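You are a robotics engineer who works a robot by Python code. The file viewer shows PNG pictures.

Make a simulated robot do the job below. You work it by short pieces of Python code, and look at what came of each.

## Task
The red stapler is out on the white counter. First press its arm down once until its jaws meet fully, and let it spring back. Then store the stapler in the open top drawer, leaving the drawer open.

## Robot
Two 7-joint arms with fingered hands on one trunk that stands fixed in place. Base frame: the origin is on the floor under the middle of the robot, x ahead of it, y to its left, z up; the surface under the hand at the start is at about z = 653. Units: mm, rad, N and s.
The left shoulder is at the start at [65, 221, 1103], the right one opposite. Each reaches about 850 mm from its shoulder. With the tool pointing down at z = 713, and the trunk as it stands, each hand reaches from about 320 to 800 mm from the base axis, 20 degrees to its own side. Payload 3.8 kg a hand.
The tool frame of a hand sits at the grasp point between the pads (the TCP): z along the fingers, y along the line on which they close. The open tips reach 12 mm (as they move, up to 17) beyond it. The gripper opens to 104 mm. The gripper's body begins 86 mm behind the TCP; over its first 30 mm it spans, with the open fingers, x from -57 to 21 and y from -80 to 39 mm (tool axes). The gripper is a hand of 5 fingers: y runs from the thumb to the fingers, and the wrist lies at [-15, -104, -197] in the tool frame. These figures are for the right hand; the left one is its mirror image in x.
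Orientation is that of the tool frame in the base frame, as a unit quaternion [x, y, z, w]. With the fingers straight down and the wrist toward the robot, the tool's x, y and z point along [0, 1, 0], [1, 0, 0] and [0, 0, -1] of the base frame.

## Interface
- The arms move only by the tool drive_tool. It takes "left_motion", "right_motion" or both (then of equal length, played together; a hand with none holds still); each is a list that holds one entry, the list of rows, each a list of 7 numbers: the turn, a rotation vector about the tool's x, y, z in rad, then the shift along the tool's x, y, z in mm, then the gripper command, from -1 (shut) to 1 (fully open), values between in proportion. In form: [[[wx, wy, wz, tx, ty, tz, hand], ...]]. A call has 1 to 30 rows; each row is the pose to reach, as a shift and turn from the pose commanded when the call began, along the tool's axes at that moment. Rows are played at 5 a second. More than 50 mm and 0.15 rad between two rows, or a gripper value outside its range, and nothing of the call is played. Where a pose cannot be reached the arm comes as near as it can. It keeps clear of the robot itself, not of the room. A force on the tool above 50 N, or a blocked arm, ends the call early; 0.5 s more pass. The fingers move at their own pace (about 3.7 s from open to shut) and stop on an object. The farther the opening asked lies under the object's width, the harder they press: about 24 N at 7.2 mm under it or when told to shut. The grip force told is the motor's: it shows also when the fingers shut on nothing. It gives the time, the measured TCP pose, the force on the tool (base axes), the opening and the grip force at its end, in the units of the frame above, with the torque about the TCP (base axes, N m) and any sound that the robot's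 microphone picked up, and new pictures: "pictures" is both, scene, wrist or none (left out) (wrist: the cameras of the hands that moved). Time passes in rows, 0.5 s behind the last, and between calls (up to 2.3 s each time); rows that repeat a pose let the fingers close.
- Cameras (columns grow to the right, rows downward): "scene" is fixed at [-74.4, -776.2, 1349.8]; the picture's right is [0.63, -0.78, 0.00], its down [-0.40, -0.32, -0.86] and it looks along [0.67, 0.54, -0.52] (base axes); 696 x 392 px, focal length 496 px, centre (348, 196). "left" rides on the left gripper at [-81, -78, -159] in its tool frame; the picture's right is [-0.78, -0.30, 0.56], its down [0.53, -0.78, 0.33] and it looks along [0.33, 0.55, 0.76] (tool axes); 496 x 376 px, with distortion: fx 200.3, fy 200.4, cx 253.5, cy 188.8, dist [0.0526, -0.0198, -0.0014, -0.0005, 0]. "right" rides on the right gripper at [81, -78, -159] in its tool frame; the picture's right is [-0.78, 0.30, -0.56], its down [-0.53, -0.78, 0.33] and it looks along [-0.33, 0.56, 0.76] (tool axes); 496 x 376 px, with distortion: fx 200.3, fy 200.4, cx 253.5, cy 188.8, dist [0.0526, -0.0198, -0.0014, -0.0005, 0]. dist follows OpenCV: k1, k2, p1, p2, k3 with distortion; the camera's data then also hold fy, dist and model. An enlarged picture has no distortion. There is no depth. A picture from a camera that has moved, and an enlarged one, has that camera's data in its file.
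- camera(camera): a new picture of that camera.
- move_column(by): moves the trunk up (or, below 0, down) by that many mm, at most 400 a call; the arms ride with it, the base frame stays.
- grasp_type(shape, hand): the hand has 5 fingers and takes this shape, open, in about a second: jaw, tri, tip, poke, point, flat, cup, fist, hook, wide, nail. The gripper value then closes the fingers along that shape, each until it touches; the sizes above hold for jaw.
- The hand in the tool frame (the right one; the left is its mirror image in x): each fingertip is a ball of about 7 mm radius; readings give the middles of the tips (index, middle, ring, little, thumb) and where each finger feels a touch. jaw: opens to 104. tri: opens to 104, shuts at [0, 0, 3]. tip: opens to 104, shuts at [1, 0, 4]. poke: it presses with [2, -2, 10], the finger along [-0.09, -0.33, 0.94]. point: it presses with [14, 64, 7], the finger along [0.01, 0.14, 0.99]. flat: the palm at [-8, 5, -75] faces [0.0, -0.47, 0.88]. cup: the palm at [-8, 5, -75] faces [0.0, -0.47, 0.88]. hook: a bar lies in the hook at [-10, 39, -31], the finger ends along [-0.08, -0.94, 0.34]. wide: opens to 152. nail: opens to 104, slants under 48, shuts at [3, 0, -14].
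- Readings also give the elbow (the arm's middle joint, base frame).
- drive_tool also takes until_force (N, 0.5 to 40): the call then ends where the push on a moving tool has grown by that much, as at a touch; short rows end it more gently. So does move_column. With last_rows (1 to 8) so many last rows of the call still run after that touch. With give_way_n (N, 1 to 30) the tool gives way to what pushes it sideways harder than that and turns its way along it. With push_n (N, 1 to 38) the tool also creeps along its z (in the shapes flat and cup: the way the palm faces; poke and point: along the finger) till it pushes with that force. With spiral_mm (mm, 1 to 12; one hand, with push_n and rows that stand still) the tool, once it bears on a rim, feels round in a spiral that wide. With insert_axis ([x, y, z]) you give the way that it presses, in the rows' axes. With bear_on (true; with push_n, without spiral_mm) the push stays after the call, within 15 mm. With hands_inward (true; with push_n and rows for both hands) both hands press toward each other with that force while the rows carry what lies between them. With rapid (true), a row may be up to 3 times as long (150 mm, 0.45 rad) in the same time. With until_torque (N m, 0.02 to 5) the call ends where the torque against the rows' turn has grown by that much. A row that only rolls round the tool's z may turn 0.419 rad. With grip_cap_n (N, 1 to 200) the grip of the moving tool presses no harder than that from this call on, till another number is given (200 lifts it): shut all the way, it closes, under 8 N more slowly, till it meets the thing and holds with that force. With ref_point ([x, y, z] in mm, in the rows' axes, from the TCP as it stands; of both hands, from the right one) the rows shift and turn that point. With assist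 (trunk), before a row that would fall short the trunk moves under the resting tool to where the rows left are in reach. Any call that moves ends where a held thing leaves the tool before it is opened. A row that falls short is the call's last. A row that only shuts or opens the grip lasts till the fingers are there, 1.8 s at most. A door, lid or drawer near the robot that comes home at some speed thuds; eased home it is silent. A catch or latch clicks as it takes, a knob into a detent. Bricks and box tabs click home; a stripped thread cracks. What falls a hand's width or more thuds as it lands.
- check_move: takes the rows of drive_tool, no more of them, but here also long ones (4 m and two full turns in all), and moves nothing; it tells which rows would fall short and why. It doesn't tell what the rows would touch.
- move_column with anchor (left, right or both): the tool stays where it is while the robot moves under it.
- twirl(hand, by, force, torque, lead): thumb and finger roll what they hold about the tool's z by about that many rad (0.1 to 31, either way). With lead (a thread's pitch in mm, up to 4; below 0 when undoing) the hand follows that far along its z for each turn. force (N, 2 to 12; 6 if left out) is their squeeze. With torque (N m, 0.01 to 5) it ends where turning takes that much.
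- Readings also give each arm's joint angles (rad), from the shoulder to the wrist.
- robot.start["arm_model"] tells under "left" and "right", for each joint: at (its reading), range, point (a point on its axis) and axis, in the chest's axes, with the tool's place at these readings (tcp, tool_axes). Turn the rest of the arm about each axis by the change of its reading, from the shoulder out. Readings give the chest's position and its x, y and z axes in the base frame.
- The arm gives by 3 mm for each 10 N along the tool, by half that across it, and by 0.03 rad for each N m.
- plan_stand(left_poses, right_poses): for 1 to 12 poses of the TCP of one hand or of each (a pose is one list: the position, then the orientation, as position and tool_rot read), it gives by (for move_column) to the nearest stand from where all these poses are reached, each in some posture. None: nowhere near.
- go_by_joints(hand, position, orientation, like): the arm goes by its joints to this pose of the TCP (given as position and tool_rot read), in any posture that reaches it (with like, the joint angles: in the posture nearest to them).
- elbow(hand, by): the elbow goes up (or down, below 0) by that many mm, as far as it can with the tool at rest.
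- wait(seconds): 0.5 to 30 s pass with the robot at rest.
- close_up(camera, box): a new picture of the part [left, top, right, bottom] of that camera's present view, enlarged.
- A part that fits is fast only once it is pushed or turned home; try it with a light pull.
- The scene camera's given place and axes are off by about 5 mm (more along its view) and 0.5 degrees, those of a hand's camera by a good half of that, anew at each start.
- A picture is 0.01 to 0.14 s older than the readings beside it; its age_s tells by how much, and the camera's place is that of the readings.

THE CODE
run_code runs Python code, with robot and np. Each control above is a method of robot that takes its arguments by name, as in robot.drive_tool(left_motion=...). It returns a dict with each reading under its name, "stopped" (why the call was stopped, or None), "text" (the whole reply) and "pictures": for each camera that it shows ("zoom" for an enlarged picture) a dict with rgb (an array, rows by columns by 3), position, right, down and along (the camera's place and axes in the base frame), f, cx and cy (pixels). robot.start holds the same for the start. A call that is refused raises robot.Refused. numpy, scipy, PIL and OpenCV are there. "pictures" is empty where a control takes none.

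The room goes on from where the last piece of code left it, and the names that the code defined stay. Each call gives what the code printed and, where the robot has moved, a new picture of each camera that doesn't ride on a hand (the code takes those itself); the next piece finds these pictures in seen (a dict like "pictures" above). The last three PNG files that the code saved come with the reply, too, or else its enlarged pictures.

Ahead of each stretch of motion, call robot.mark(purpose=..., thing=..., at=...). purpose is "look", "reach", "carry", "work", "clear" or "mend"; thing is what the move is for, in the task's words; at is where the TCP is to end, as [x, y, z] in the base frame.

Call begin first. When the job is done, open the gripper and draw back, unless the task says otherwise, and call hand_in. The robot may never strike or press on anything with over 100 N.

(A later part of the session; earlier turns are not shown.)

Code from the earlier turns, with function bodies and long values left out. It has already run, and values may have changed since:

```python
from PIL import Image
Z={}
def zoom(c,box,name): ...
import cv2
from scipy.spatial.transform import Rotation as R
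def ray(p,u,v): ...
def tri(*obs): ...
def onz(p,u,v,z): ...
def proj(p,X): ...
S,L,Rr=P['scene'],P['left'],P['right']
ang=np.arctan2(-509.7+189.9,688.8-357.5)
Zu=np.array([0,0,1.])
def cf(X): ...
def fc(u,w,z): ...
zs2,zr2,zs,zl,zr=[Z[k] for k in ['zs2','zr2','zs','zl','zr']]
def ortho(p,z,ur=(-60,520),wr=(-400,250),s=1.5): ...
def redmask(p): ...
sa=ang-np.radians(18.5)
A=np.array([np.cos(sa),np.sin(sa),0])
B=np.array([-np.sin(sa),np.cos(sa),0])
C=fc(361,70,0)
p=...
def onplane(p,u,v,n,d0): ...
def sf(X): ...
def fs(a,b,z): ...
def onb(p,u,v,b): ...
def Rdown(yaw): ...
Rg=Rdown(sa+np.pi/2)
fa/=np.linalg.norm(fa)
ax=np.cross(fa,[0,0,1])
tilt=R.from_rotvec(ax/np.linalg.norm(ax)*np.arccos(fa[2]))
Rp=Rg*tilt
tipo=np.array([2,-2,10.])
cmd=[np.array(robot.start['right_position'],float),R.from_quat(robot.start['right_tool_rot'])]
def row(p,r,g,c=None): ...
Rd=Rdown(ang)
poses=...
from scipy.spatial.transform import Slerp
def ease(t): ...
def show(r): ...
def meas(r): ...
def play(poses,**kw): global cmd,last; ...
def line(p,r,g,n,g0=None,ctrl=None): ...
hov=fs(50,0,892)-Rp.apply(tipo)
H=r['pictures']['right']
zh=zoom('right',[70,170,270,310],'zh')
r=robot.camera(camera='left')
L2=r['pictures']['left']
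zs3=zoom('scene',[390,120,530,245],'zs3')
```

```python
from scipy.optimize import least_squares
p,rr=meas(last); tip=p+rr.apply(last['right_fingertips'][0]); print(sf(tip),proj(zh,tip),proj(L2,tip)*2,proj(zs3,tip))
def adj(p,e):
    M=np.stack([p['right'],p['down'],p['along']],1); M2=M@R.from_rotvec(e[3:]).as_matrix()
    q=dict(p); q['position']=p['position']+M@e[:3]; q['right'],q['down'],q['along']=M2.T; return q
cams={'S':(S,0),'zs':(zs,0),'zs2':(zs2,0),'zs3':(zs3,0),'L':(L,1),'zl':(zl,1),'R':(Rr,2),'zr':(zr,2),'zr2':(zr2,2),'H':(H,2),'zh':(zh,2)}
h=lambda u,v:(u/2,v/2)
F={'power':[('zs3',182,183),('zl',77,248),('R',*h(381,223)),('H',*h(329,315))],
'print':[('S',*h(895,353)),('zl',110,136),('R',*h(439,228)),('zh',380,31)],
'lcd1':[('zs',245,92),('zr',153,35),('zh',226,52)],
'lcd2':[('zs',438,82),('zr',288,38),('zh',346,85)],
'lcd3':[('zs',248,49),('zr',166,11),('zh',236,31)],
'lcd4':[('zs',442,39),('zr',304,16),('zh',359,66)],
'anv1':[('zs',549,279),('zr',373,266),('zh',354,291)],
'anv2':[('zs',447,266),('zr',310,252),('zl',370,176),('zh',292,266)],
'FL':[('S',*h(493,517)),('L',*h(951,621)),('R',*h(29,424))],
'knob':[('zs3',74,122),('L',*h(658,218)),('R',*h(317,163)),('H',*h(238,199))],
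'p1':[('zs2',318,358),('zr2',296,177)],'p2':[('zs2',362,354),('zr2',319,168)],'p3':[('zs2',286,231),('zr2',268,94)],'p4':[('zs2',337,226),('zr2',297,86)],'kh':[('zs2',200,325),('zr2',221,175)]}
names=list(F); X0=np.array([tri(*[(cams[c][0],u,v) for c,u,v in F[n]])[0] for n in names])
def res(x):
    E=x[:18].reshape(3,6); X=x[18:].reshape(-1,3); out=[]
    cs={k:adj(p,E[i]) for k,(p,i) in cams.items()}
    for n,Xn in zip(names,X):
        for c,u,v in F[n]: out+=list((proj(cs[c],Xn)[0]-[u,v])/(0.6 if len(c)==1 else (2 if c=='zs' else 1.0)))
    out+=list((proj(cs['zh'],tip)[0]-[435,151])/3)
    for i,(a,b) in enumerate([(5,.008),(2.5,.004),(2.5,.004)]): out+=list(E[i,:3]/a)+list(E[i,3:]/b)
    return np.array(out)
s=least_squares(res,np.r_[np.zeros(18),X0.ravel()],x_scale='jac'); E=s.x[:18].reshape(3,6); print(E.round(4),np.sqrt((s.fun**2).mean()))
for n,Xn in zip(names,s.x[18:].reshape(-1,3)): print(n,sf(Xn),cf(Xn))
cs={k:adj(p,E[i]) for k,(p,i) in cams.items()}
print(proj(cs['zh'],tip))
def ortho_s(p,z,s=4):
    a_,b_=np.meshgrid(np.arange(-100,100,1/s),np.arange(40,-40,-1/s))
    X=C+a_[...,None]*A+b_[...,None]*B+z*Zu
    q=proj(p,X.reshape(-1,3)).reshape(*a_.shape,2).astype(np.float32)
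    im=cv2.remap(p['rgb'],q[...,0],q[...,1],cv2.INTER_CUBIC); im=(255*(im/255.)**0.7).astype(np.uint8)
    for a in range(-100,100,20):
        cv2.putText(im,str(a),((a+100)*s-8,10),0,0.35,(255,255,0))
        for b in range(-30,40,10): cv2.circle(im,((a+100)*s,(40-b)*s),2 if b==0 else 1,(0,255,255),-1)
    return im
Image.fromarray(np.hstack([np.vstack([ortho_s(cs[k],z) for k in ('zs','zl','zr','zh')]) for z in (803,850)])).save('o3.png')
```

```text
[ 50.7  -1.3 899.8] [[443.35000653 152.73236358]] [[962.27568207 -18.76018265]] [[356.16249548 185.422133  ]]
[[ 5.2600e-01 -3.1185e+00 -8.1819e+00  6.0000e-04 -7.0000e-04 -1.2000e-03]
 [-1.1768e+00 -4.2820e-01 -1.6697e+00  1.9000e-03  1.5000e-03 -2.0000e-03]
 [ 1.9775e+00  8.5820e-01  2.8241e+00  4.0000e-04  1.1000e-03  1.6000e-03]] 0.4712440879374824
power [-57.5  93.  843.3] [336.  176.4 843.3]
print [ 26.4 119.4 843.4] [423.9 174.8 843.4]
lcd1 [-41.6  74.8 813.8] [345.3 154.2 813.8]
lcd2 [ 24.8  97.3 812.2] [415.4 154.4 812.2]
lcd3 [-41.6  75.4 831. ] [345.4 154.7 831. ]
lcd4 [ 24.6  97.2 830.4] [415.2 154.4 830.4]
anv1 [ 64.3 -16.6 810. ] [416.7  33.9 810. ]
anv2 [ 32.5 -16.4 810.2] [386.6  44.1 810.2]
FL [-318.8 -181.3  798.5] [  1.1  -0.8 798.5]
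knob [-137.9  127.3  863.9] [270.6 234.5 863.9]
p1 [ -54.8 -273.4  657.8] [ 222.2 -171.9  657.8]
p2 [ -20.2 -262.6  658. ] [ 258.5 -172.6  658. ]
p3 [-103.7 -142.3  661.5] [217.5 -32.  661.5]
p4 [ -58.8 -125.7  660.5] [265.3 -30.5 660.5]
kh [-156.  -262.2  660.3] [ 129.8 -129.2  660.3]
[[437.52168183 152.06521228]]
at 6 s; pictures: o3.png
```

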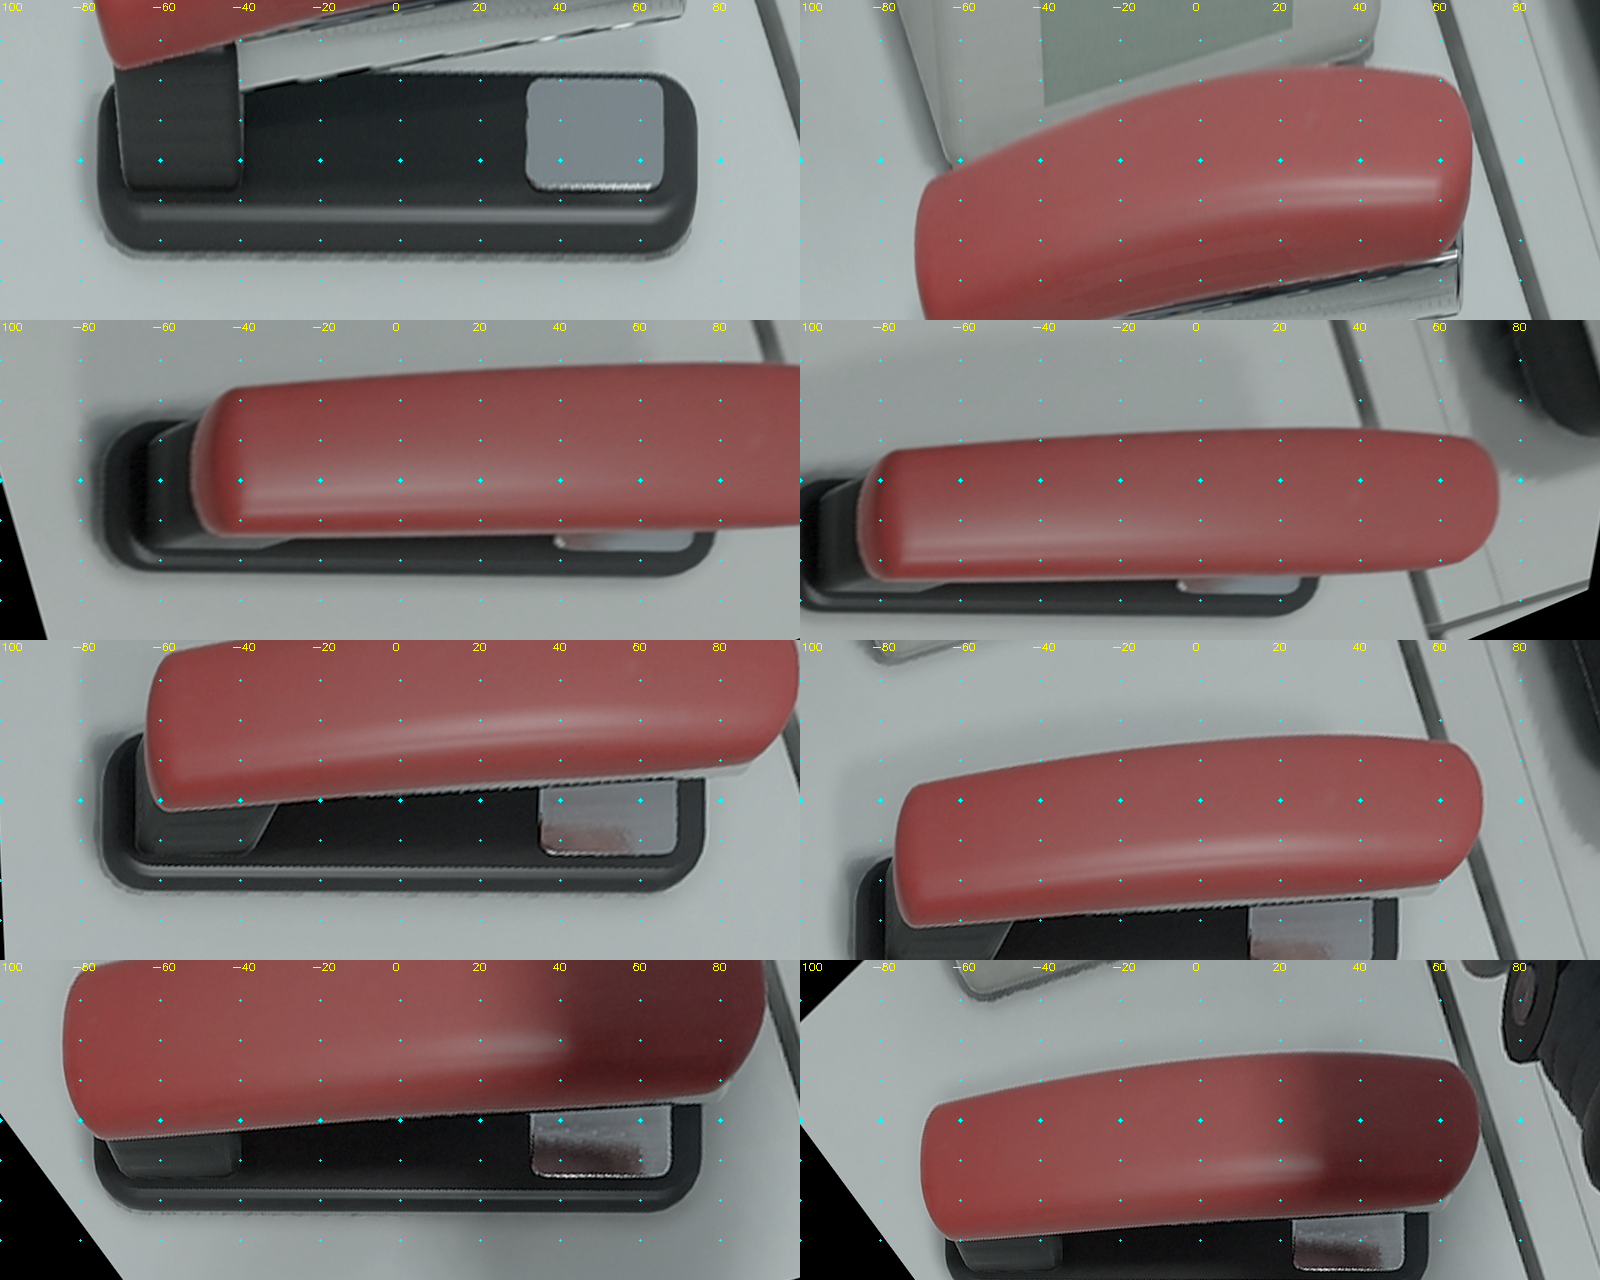

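```python
base=cmd[0]+1.5*A-2.7*B; z0=cmd[0][2]
def pz(z): q=base.copy(); q[2]=z; return q
robot.mark(purpose='work',thing='red stapler',at=pz(842).round().tolist())
c0=cmd[0].copy(); ps=[]
zsq=[899,894,889,884,879,875,871,867,863,860,857,854,852,850]
for i,z in enumerate(zsq):
    k=min(1,(i+1)/4); q=c0*(1-k)+base*k; q[2]=z; ps.append((q,Rp,1))
r=play(ps,until_force=32)
def tipnow(r):
    p,rr=meas(r); return sf(p+rr.apply(r['right_fingertips'][0]))
print(tipnow(r))
zoom('right',[150,160,310,280],'zp1');zoom('scene',[390,160,510,245],'zp2');zoom('left',[396,0,496,125],'zp3')
```

```text
stopped: None
t: 9.2
right_position: [686.6, -441.9, 852.0]
right_tool_rot: [0.51, 0.842, 0.168, 0.048]
right_contact_force: [1.0, -1.3, 3.8]
right_torque: [0.01, -0.03, 0.0]
right_width: 0.2
right_gripper_force: 0.0
right_shape: poke
right_fingertips: [[1.5, 2.0, 3.0], [-9.3, -2.4, -46.8], [-24.6, -6.9, -54.3], [-37.6, -7.7, -61.6], [6.4, -3.0, -41.0]]
right_touch: [[3.5, 4.1, 10.8], -, -, -, -]
right_joint angles: [1.096, 0.771, -0.347, 0.771, 1.573, -1.084, -0.963]
right_elbow: [254.6, -415.1, 991.5]
right joints allow a turn about the tool's z of: [2.443, -0.175]
[ 53.7  -2.6 850. ]
zp1 (375, 496, 3) {'position': array([ 541.6, -440.3,  982.9]), 'right': array([ 0.4768, -0.6859,  0.5498]), 'down': array([-0.3164, -0.7174, -0.6206]), 'along': array([ 0.8201,  0.1219, -0.5591]), 'f': 627.2, 'cx': 319.8, 'cy': 91.0, 'age_s': 0.045}
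zp2 (392, 696, 3) {'position': array([ -74.4, -776.2, 1349.8]), 'right': array([ 0.6274, -0.7787,  0.    ]), 'down': array([-0.402 , -0.3239, -0.8564]), 'along': array([ 0.6669,  0.5374, -0.5162]), 'f': 2288.2, 'cx': -122.4, 'cy': 166.0, 'age_s': 0.035}
zp3 (375, 496, 3) {'position': array([ 415.1, -142.8, 1197.7]), 'right': array([-0.2971, -0.7756, -0.557 ]), 'down': array([-0.7773,  0.5353, -0.3307]), 'along': array([ 0.5546,  0.3347, -0.7618]), 'f': 609.7, 'cx': -275.2, 'cy': 561.7, 'age_s': 0.03}
at 9 s; pictures: scene, zp1.png, zp2.png, zp3.png
```

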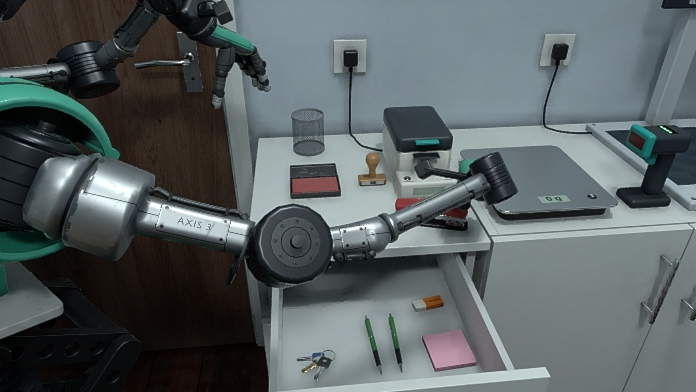

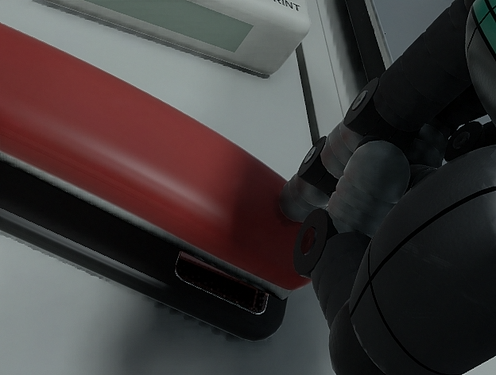

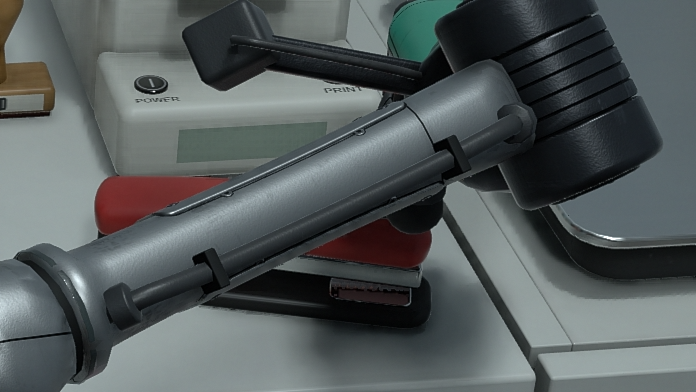

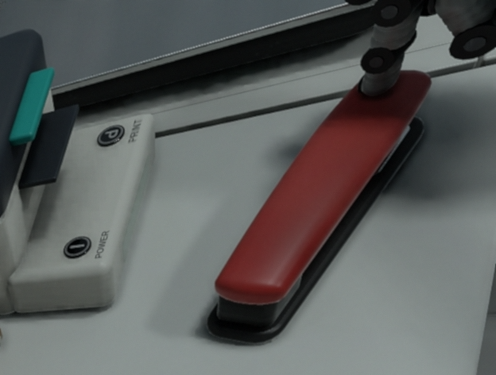

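```python
a2=adj(Z['zp2'],E[0]); a1=adj(Z['zp1'],E[2]); a3=adj(Z['zp3'],E[1])
print('mag before',onb(cs['zs'],567,211,-14),'now',onb(a2,419,287,-14),'anvil',onb(a2,410,305,-16.5))
print('cap bot before',onb(cs['zs'],555,185,-17),'now',onb(a2,412,268,-17))
p,rr=meas(last); tip=p+rr.apply(last['right_fingertips'][0]); print(proj(a3,tip),proj(a1,tip))
Image.fromarray(np.vstack([ortho_s(q,z) for q,z in ((a3,843),(a3,835),(a1,843))])).save('o3.png')
```

```text
mag before [ 67.  -14.  834.8] now [ 67.3 -14.  818.1] anvil [ 64.5 -16.5 810.2]
cap bot before [ 61.9 -17.  845.9] now [ 63.1 -17.  829. ]
[[379.31226929  77.25951497]] [[299.83535922 203.35241037]]
at 9 s; pictures: o3.png
```

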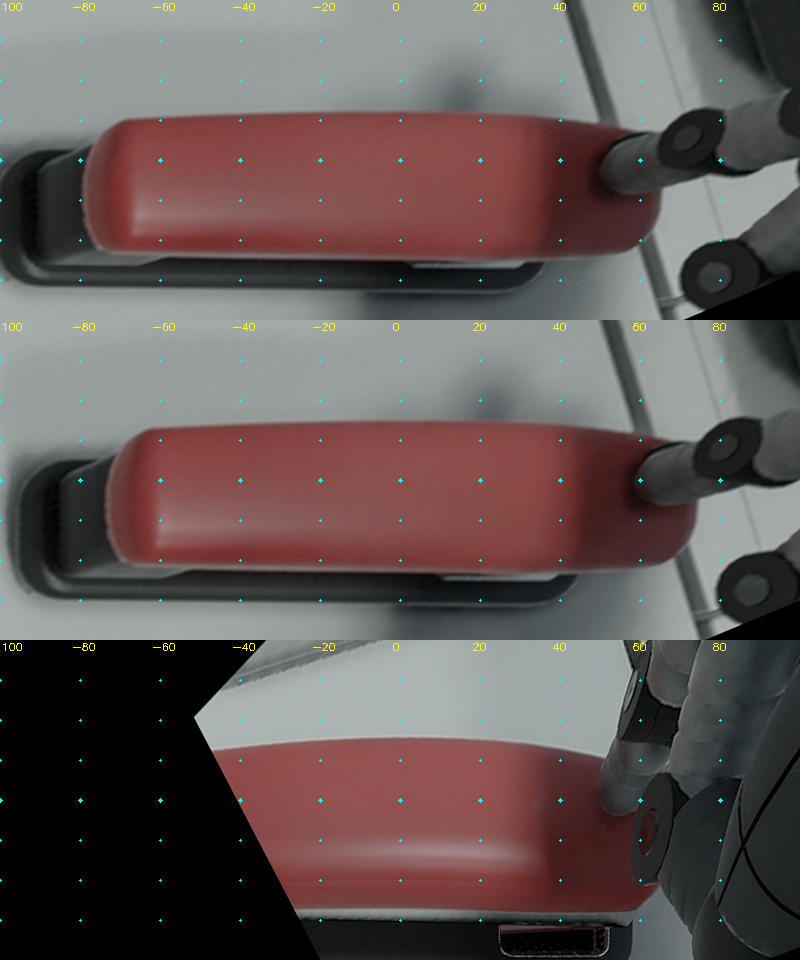

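```python
r=play([(pz(z),Rp,1) for z in (848,846,844,842,840,838.5,837,837,837)],until_force=32)
print(tipnow(r))
zoom('right',[150,160,310,280],'zq1');zoom('scene',[420,195,490,235],'zq2');zoom('left',[396,0,496,125],'zq3')
```

```text
stopped: None
t: 11.1
right_position: [686.7, -440.7, 850.1]
right_tool_rot: [0.509, 0.841, 0.176, 0.051]
right_contact_force: [-0.4, 0.0, 17.1]
right_mean force: [0.02, 0.32, 17.21]
right_torque: [0.13, -0.02, 0.02]
right_width: 0.2
right_gripper_force: 0.1
right_shape: poke
right_fingertips: [[2.2, -0.3, 3.1], [-9.3, -2.4, -46.8], [-24.6, -6.9, -54.3], [-37.6, -7.7, -61.6], [6.4, -3.0, -41.0]]
right_touch: [[4.1, 3.3, 9.8], -, -, -, -]
right_joint angles: [1.101, 0.757, -0.339, 0.738, 1.583, -1.079, -0.998]
right_elbow: [254.6, -414.4, 991.3]
right joints allow a turn about the tool's z of: [2.443, -0.175]
heard: thud
[ 51.9  -4.1 847.3]
zq1 (375, 496, 3) {'position': array([ 543.2, -439.4,  977.1]), 'right': array([ 0.4713, -0.6894,  0.5501]), 'down': array([-0.3079, -0.7131, -0.6298]), 'along': array([ 0.8264,  0.1275, -0.5484]), 'f': 627.2, 'cx': 319.8, 'cy': 91.0, 'age_s': 0.026}
zq2 (392, 696, 3) {'position': array([ -74.4, -776.2, 1349.8]), 'right': array([ 0.6274, -0.7787,  0.    ]), 'down': array([-0.402 , -0.3239, -0.8564]), 'along': array([ 0.6669,  0.5374, -0.5162]), 'f': 4862.4, 'cx': -700.6, 'cy': 9.8, 'age_s': 0.049}
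zq3 (375, 496, 3) {'position': array([ 412.2, -141.1, 1198.1]), 'right': array([-0.2959, -0.7763, -0.5565]), 'down': array([-0.7761,  0.535 , -0.3337]), 'along': array([ 0.5569,  0.3332, -0.7608]), 'f': 609.7, 'cx': -275.2, 'cy': 561.7, 'age_s': 0.044}
at 11 s; pictures: scene, zq1.png, zq2.png, zq3.png
```

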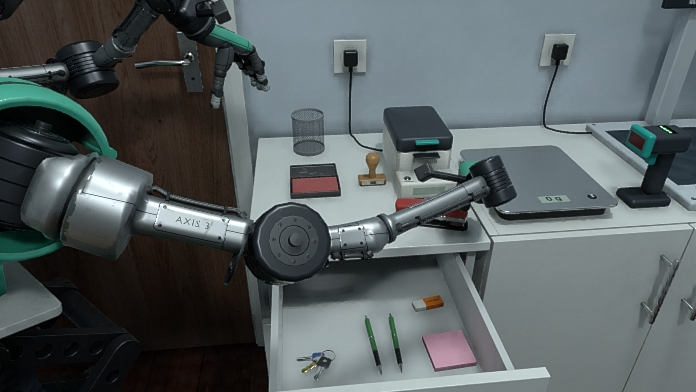

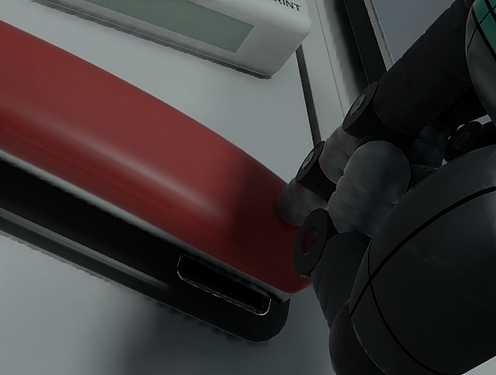

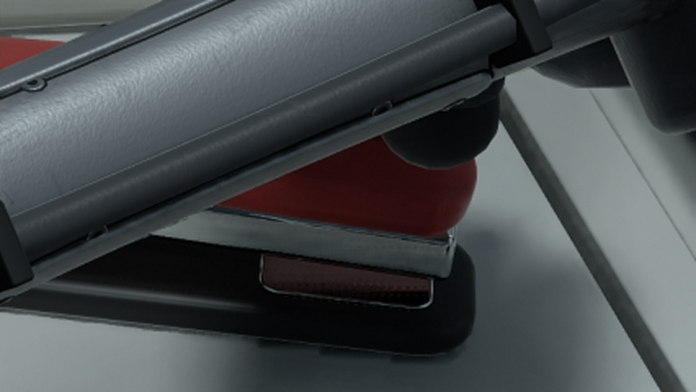

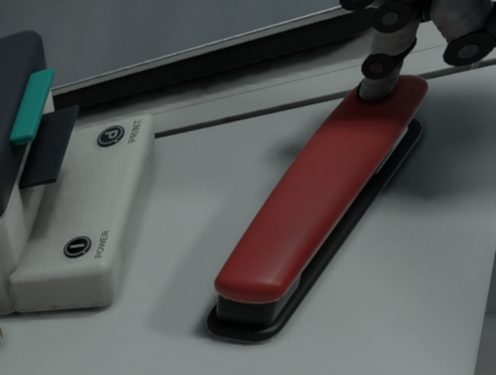

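```python
b2=adj(Z['zq2'],E[0]); b1=adj(Z['zq1'],E[2])
for b in (-14,-12,-10): print(b,onb(b2,447,277,b),onb(b2,300,255,b),onb(b2,160,236,b))
print('anvil',onb(b2,425,307,-16.5),onb(b2,280,293,-16.5))
X,e=tri((b2,447,277),(b1,284,300));print(sf(X),e)
X,e=tri((cs['zs'],566,211),(cs['zh'],387,266),(cs['zr'],402,237));print(sf(X),e)
for nm,c,bx in (('g1','right',[215,225,263,261]),('g2','scene',[440,208,476,234])):
    p=zoom(c,bx,nm); im=(255*(p['rgb']/255.)**0.5).astype(np.uint8); Image.fromarray(im).resize((im.shape[1]*2,im.shape[0]*2),Image.BICUBIC).save(nm+'.png')
```

```text
-14 [ 67.  -14.  815.6] [ 38.2 -14.  817. ] [ 10.6 -14.  817.9]
-12 [ 67.2 -12.  814.3] [ 38.3 -12.  815.7] [ 10.6 -12.  816.6]
-10 [ 67.3 -10.  813. ] [ 38.4 -10.  814.4] [ 10.6 -10.  815.3]
anvil [ 63.4 -16.5 809.7] [ 35.2 -16.5 809.2]
[ 68.   -9.8 813.6] [1.0, 1.0]
[ 67.  -13.3 834.5] [0.3, 0.3, 0.1]
g1 (375, 496, 3) {'position': array([ 543.2, -439.4,  977.1]), 'right': array([ 0.4713, -0.6894,  0.5501]), 'down': array([-0.3079, -0.7131, -0.6298]), 'along': array([ 0.8264,  0.1275, -0.5484]), 'f': 2074.1, 'cx': 397.6, 'cy': -370.8, 'age_s': 0.026}
g2 (392, 696, 3) {'position': array([ -74.4, -776.2, 1349.8]), 'right': array([ 0.6274, -0.7787,  0.    ]), 'down': array([-0.402 , -0.3239, -0.8564]), 'along': array([ 0.6669,  0.5374, -0.5162]), 'f': 7480.6, 'cx': -1310.5, 'cy': -180.9, 'age_s': 0.049}
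at 11 s; pictures: g1.png, g2.png
```

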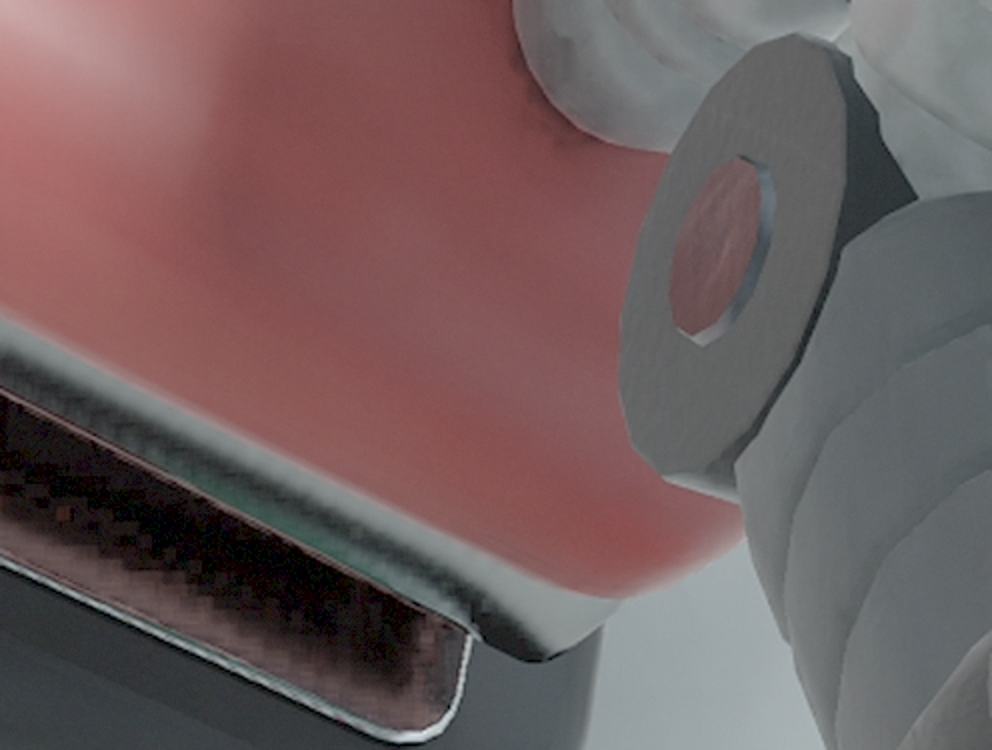

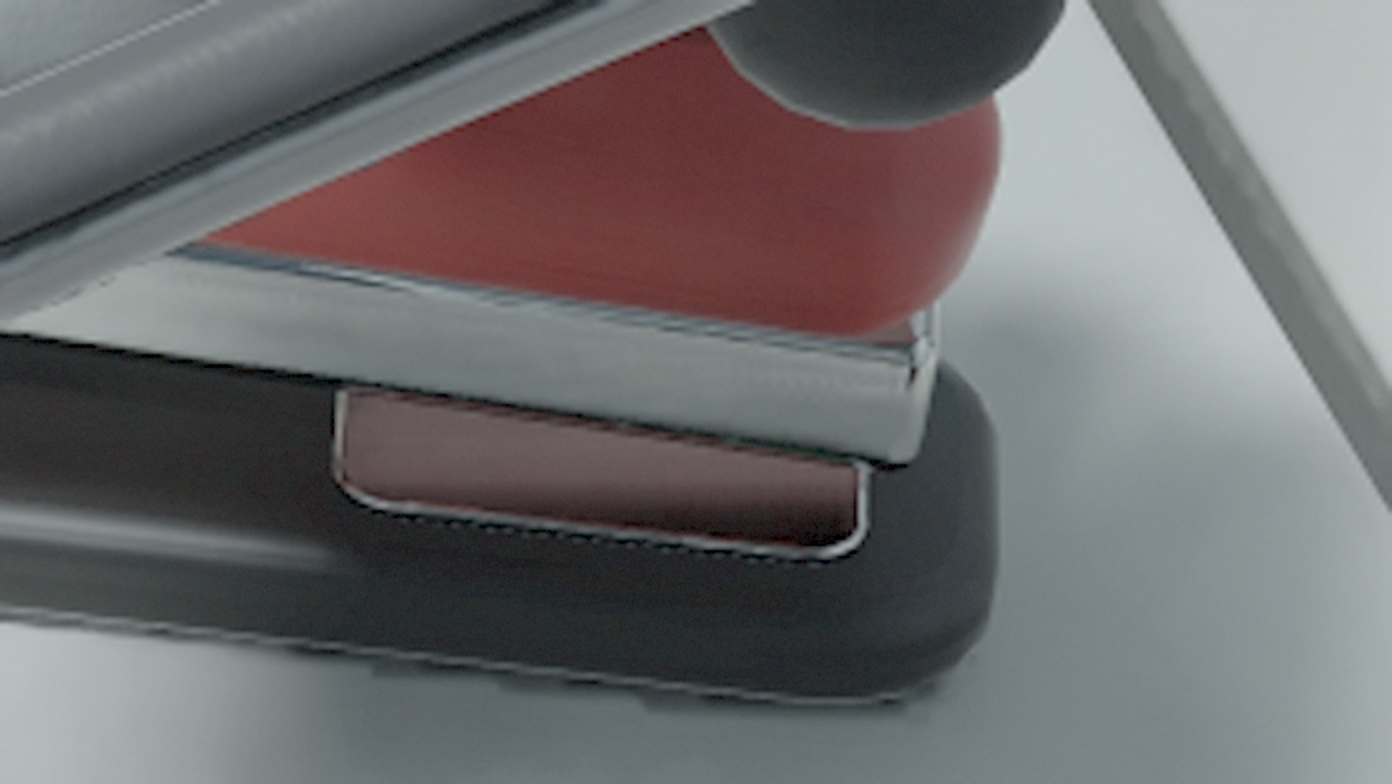

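```python
r=play([(pz(z),Rp,1) for z in (835,833,831,829,827,825,824,824,824)],until_force=22)
print(tipnow(r))
zoom('right',[150,160,310,280],'zr1');zoom('scene',[420,195,490,235],'zr2_');zoom('left',[396,0,496,125],'zr3')
```

```text
stopped: None
t: 13.4
right_position: [686.8, -441.6, 848.8]
right_tool_rot: [0.509, 0.839, 0.181, 0.056]
right_contact_force: [-2.8, -2.4, 34.1]
right_mean force: [-2.59, -2.37, 33.73]
right_torque: [0.24, -0.14, 0.04]
right_width: 0.2
right_gripper_force: 0.1
right_shape: poke
right_fingertips: [[2.4, 0.7, 4.1], [-9.3, -2.4, -46.8], [-24.6, -6.9, -54.3], [-37.6, -7.7, -61.6], [6.3, -4.3, -40.4]]
right_touch: [[4.7, 3.8, 12.0], -, -, -, -]
right_joint angles: [1.094, 0.75, -0.326, 0.728, 1.592, -1.07, -1.018]
right_elbow: [256.0, -414.5, 986.7]
right joints allow a turn about the tool's z of: [2.443, -0.175]
[ 52.5  -3.  845.5]
zr1 (375, 496, 3) {'position': array([ 538.6, -439.9,  975.9]), 'right': array([ 0.4618, -0.6935,  0.553 ]), 'down': array([-0.3007, -0.709 , -0.6379]), 'along': array([ 0.8345,  0.1282, -0.5359]), 'f': 627.2, 'cx': 319.8, 'cy': 91.0, 'age_s': 0.057}
zr2_ (392, 696, 3) {'position': array([ -74.4, -776.2, 1349.8]), 'right': array([ 0.6274, -0.7787,  0.    ]), 'down': array([-0.402 , -0.3239, -0.8564]), 'along': array([ 0.6669,  0.5374, -0.5162]), 'f': 4862.4, 'cx': -700.6, 'cy': 9.8, 'age_s': 0.046}
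zr3 (375, 496, 3) {'position': array([ 409.7, -139.1, 1201. ]), 'right': array([-0.2938, -0.7777, -0.5558]), 'down': array([-0.7759,  0.5337, -0.3365]), 'along': array([ 0.5583,  0.3324, -0.7601]), 'f': 609.7, 'cx': -275.2, 'cy': 561.7, 'age_s': 0.042}
at 13 s; pictures: scene, zr1.png, zr2_.png, zr3.png
```

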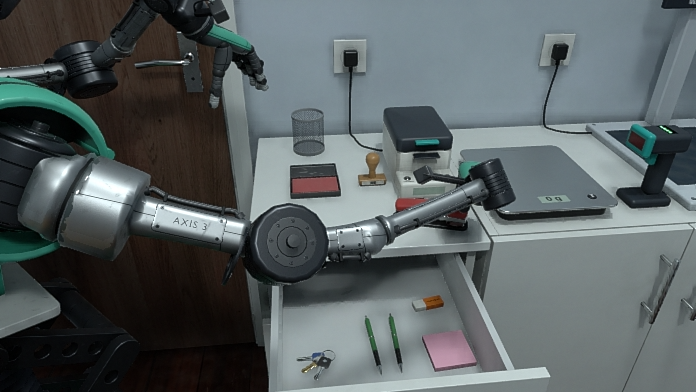

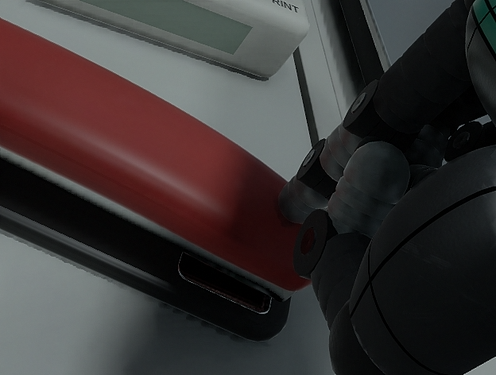

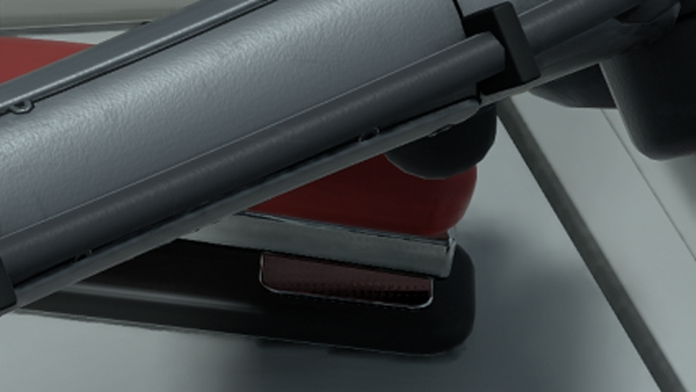

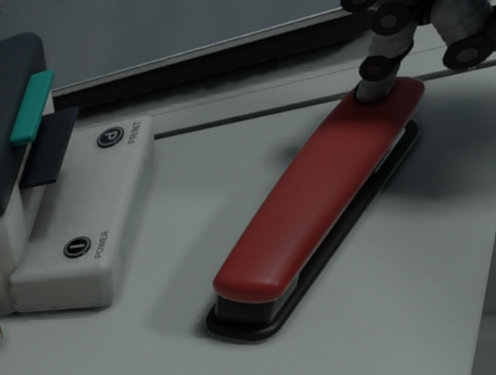

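```python
gh=fs(-10,-3,897)
robot.mark(purpose='clear',thing='red stapler',at=gh.round().tolist())
ps=[(pz(z),Rp,1) for z in (829,837,845,852,859,866,874)]
keep=cmd; cmd=[pz(874),Rp]
sl=Slerp([0,1],R.concatenate([Rp,Rg]))
for i in range(1,9):
    s=ease(i/8); q=cmd[0]*(1-s)+gh*s; q[2]=874+23*(1-(1-i/8)**3); ps.append((q,sl(s),1))
cmd=keep
r=play(ps)
robot.mark(purpose='reach',thing='red stapler',at=fs(-10,-4,843).round().tolist())
r=robot.grasp_type(shape='jaw',hand='right'); show(r); last=r
print(sf(r['right_position']))
H2=robot.camera(camera='right')['pictures']['right']; Image.fromarray(H2['rgb']).resize((992,752),Image.LANCZOS).save('h.png')
q1=zoom('right',[130,170,330,330],'t1'); q2=zoom('left',[396,0,496,125],'t2'); q3=zoom('scene',[380,180,480,245],'t3')
Image.fromarray(np.hstack([np.vstack([ortho_s(adj(q,e),z) for q,e in ((q3,E[0]),(q2,E[1]),(q1,E[2]))]) for z in (803,850)])).save('o3.png')
Image.fromarray(H2['rgb']).resize((992,752),Image.LANCZOS).save('h2.png')
```

```text
stopped: None
t: 16.9
right_position: [658.1, -382.0, 898.5]
right_tool_rot: [0.52, 0.854, -0.001, 0.002]
right_contact_force: [0.1, 0.7, 0.5]
right_torque: [-0.03, 0.01, 0.0]
right_width: 0.2
right_gripper_force: 0.0
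right_shape: poke
right_fingertips: [[3.1, 0.3, 3.2], [-9.3, -2.4, -46.8], [-24.6, -6.9, -54.3], [-37.6, -7.7, -61.6], [6.3, -4.3, -40.4]]
right_joint angles: [1.208, 0.855, -0.609, 1.15, 1.281, -1.271, -0.442]
right_elbow: [249.8, -430.4, 1019.3]
right joints allow a turn about the tool's z of: [2.443, -0.524]
stopped: None
t: 17.8
right_position: [658.2, -382.0, 898.2]
right_tool_rot: [0.52, 0.854, -0.001, 0.002]
right_contact_force: [0.6, -0.5, 0.4]
right_torque: [-0.02, -0.01, -0.02]
right_width: 98.4
right_gripper_force: 0.2
right_shape: jaw
right_fingertips: [[5.2, 53.7, 3.3], [-11.6, 56.1, 4.1], [-28.2, 54.5, 0.8], [-42.5, 49.0, -15.1], [-0.6, -57.3, 1.8]]
right_joint angles: [1.208, 0.853, -0.609, 1.148, 1.281, -1.271, -0.443]
right_elbow: [249.8, -430.4, 1019.3]
[-10.9  -3.  898.2]
t1 (375, 496, 3) {'position': array([ 551.6, -346.1, 1056.4]), 'right': array([ 0.6174, -0.5528,  0.5596]), 'down': array([-0.4439, -0.8322, -0.3324]), 'along': array([ 0.6494, -0.0432, -0.7592]), 'f': 477.6, 'cx': 302.0, 'cy': 44.6, 'age_s': 0.052}
t2 (375, 496, 3) {'position': array([ 416.4, -142. , 1199.1]), 'right': array([-0.295 , -0.7764, -0.5569]), 'down': array([-0.7777,  0.5338, -0.3322]), 'along': array([ 0.5552,  0.335 , -0.7613]), 'f': 609.7, 'cx': -275.2, 'cy': 561.7, 'age_s': 0.037}
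t3 (392, 696, 3) {'position': array([ -74.4, -776.2, 1349.8]), 'right': array([ 0.6274, -0.7787,  0.    ]), 'down': array([-0.402 , -0.3239, -0.8564]), 'along': array([ 0.6669,  0.5374, -0.5162]), 'f': 2992.2, 'cx': -146.5, 'cy': 96.5, 'age_s': 0.041}
at 18 s; pictures: scene, t3.png, o3.png, h2.png
```

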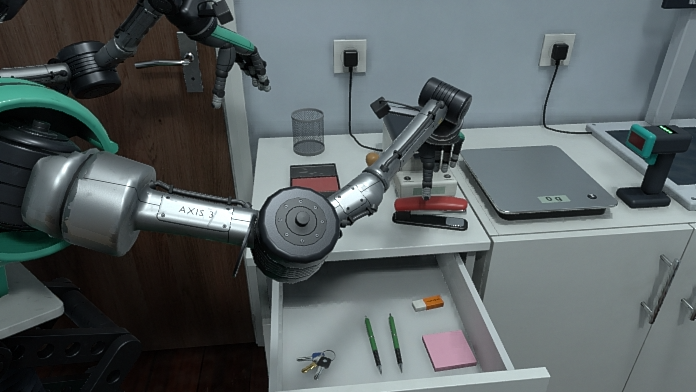

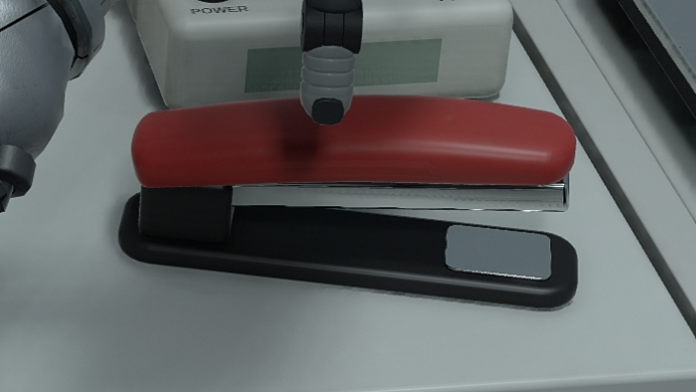

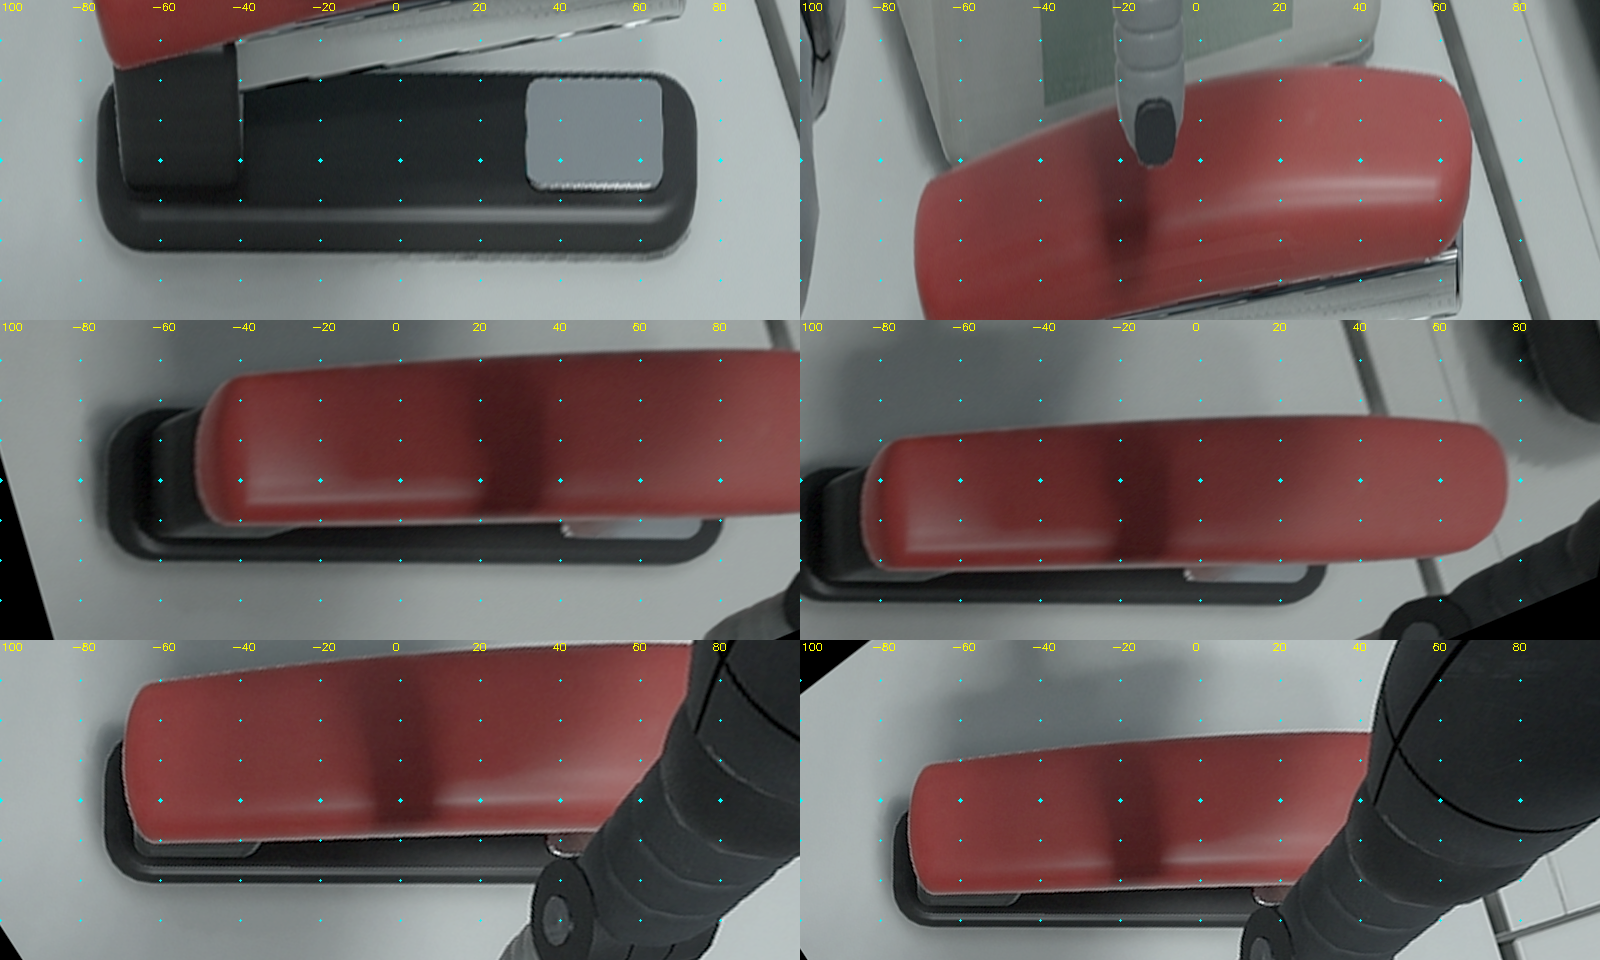

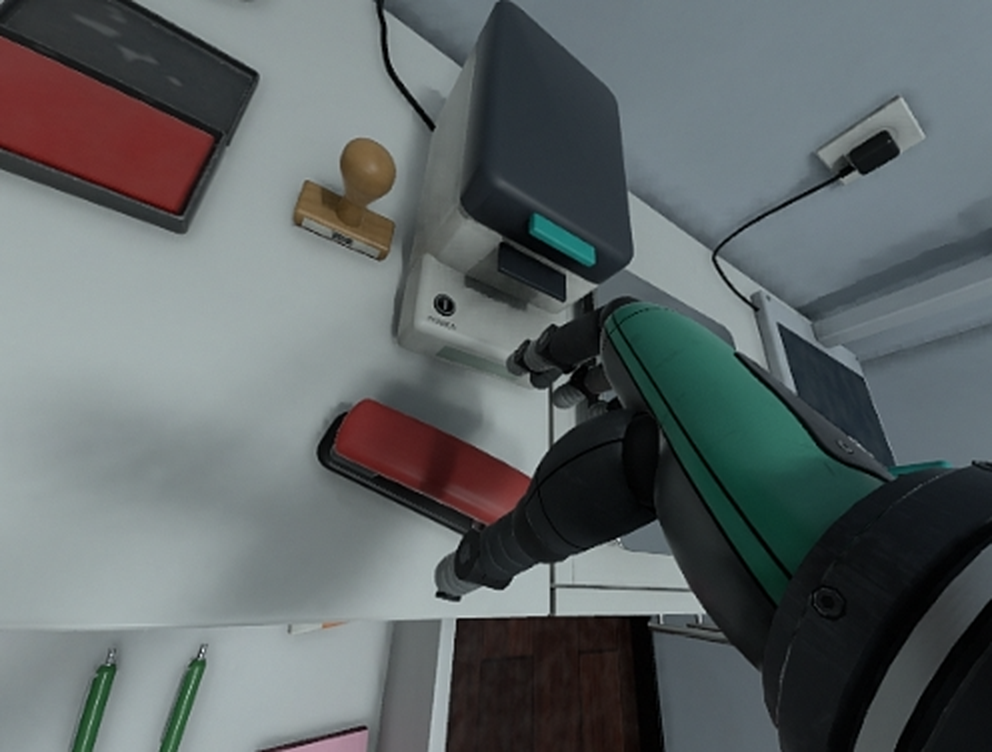

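```python
gp=fs(-9,-2.5,845.5)
ps=line(gp,Rg,0.05,7,g0=0.8)+[(gp,Rg,-1)]*2
r=play(ps)
print(sf(r['right_position']))
q1=zoom('right',[130,130,330,290],'t1'); q2=zoom('left',[396,0,496,125],'t2'); q3=zoom('scene',[380,170,480,245],'t3')
```

```text
stopped: None
t: 21.7
right_position: [660.4, -384.5, 844.3]
right_tool_rot: [0.52, 0.854, -0.001, 0.002]
right_contact_force: [1.2, -0.1, 0.6]
right_mean force: [0.48, 0.41, 0.85]
right_torque: [-0.03, 0.04, 0.1]
right_width: 24.5
right_gripper_force: 23.9
right_shape: jaw
right_fingertips: [[6.2, 18.9, 3.7], [-11.4, 19.1, 4.2], [-27.2, 19.3, 0.3], [-42.5, 14.5, -12.0], [0.8, -25.3, 2.6]]
right_touch: [[6.1, 15.5, 3.7], [-10.1, 15.3, 2.6], [-28.9, 14.4, -0.3], [-41.6, 13.3, -8.4], [0.9, -18.9, 3.3]]
right_joint angles: [1.122, 0.834, -0.606, 1.115, 1.279, -1.18, -0.492]
right_elbow: [247.2, -425.4, 997.0]
right joints allow a turn about the tool's z of: [2.269, -0.524]
[ -7.6  -2.2 844.3]
t1 (375, 496, 3) {'position': array([ 551.9, -348. , 1003.4]), 'right': array([ 0.619 , -0.5512,  0.5595]), 'down': array([-0.4419, -0.8333, -0.3321]), 'along': array([ 0.6493, -0.0417, -0.7594]), 'f': 474.2, 'cx': 301.6, 'cy': 138.1, 'age_s': 0.047}
t2 (375, 496, 3) {'position': array([ 416.3, -142.1, 1199. ]), 'right': array([-0.2953, -0.7764, -0.5568]), 'down': array([-0.7775,  0.534 , -0.3322]), 'along': array([ 0.5553,  0.3348, -0.7613]), 'f': 609.7, 'cx': -275.2, 'cy': 561.7, 'age_s': 0.032}
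t3 (392, 696, 3) {'position': array([ -74.4, -776.2, 1349.8]), 'right': array([ 0.6274, -0.7787,  0.    ]), 'down': array([-0.402 , -0.3239, -0.8564]), 'along': array([ 0.6669,  0.5374, -0.5162]), 'f': 2593.3, 'cx': -80.6, 'cy': 135.9, 'age_s': 0.037}
at 22 s; pictures: scene, t1.png, t2.png, t3.png
```

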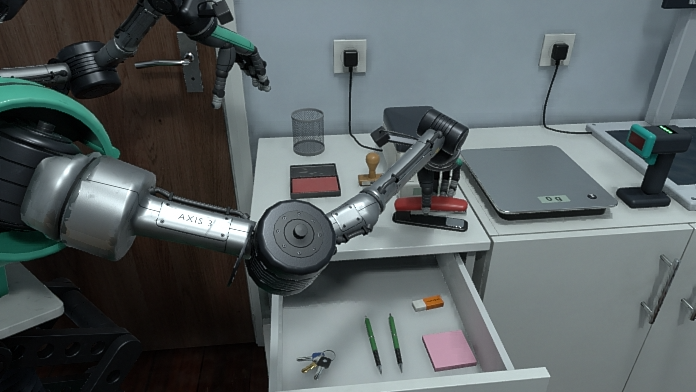

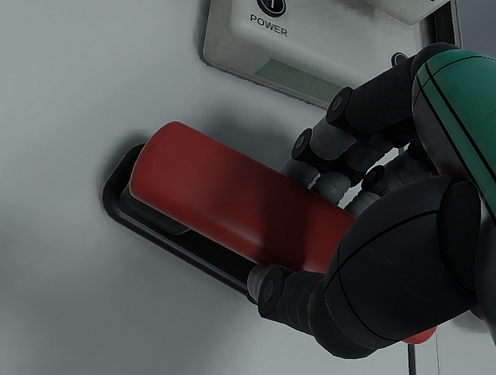

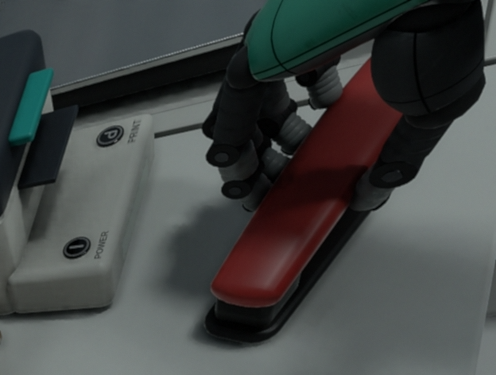

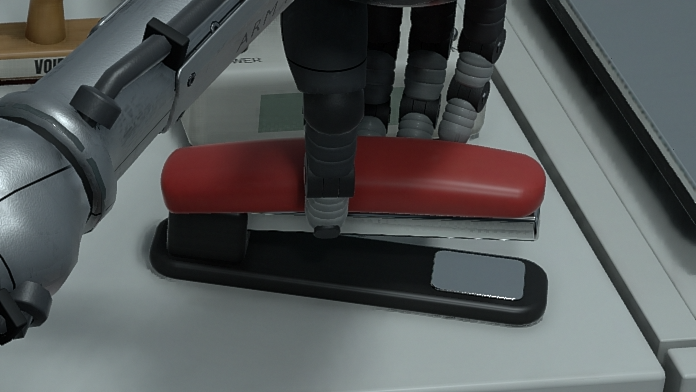

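```python
pm,rm=meas(last)
corn=rm.inv().apply(np.array([fs(a,b,799) for a in (-76,75) for b in (-24,16)])-pm)
over=fc(183,-150,790)
ps=line(over,Rd,-1,24,ctrl=[cmd[0]+[0,0,90],fc(300,0,920),fc(183,-150,930)])
for q,rq,_ in ps:
    c=np.array([cf(x) for x in q+rq.apply(corn)]); print(cf(q),c[:,1].max(),c[:,2].min())
    assert c[:,1].max()<-20 or c[:,2].min()>799
chk=robot.check_move(right_motion=[[row(*q) for q in ps]+[row(fc(183,-150,695),Rd,-1)]])['text'];print(chk)
assert 'every row is in reach' in chk
robot.mark(purpose='carry',thing='red stapler',at=fc(183,-150,699).round().tolist())
r=play(ps,pictures='wrist'); print(cf(r['right_position']))
H3=r['pictures']['right']; Image.fromarray(H3['rgb']).resize((992,752),Image.LANCZOS).save('h.png')
q3=zoom('scene',[230,230,560,392],'t3')
```

```text
[351.7  70.5 847.3] 109.6 801.6
[351.6  70.3 852.3] 110.6 806.7
[351.1  69.7 859.8] 111.6 814.2
[350.   68.2 868.9] 112.3 823.2
[347.7  65.2 878.6] 111.8 832.9
[344.   60.2 888.1] 109.7 842.4
[338.4  52.7 896.8] 105.3 851.1
[330.8  42.5 904. ] 98.2 858.4
[320.9  29.4 909.6] 88.0 863.9
[308.8  13.5 913.1] 75.0 867.4
[294.9  -4.8 914.5] 59.2 868.8
[279.6 -24.8 913.6] 41.3 867.9
[263.5 -45.8 910.3] 22.1 864.6
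[247.4 -66.7 904.5] 2.6 858.9
[232.1 -86.6 896.3] -16.3 850.6
[ 218.4 -104.4  885.5] -33.6 839.9
[ 206.7 -119.5  872.6] -48.6 827.0
[ 197.5 -131.4  858. ] -60.6 812.3
[ 190.8 -139.9  842.4] -69.5 796.7
[ 186.6 -145.4  826.8] -75.4 781.1
[ 184.2 -148.4  812.5] -78.9 766.8
[ 183.3 -149.7  800.7] -80.6 755.0
[ 183.  -150.   792.8] -81.2 747.1
[ 183. -150.  790.] -81.4 744.3
every row is in reach
right fingertips at the last pose, as now bent (base frame): [[402.0, -434.0, 691.0], [390.0, -446.0, 691.0], [378.0, -459.0, 695.0], [365.0, -467.0, 707.0], [367.0, -407.0, 692.0]]
stopped: None
t: 27.0
right_position: [384.5, -425.4, 788.7]
right_tool_rot: [0.92, 0.391, -0.001, 0.0]
right_contact_force: [0.8, 0.4, -1.8]
right_torque: [-0.03, 0.0, -0.02]
right_width: 23.0
right_gripper_force: 23.6
right_shape: jaw
right_fingertips: [[6.2, 18.9, 3.7], [-11.4, 19.1, 4.2], [-27.2, 19.0, 0.1], [-42.5, 14.5, -12.0], [0.4, -25.2, 3.3]]
right_touch: [[6.0, 15.1, 3.4], [-10.5, 15.0, 3.3], [-26.8, 14.0, 0.5], [-43.0, 11.9, -9.0], [0.4, -21.5, 2.4]]
right_joint angles: [0.614, 1.836, -0.948, 2.342, 0.637, -1.065, 1.799]
right_elbow: [56.3, -510.9, 1160.0]
right joints allow a turn about the tool's z of: [1.571, -6.283]
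[ 183.  -150.7  788.7]
t3 (392, 696, 3) {'position': array([ -74.4, -776.2, 1349.8]), 'right': array([ 0.6274, -0.7787,  0.    ]), 'down': array([-0.402 , -0.3239, -0.8564]), 'along': array([ 0.6669,  0.5374, -0.5162]), 'f': 1046.4, 'cx': 248.9, 'cy': -21.4, 'age_s': 0.047}
at 27 s; pictures: scene, h.png, t3.png
```

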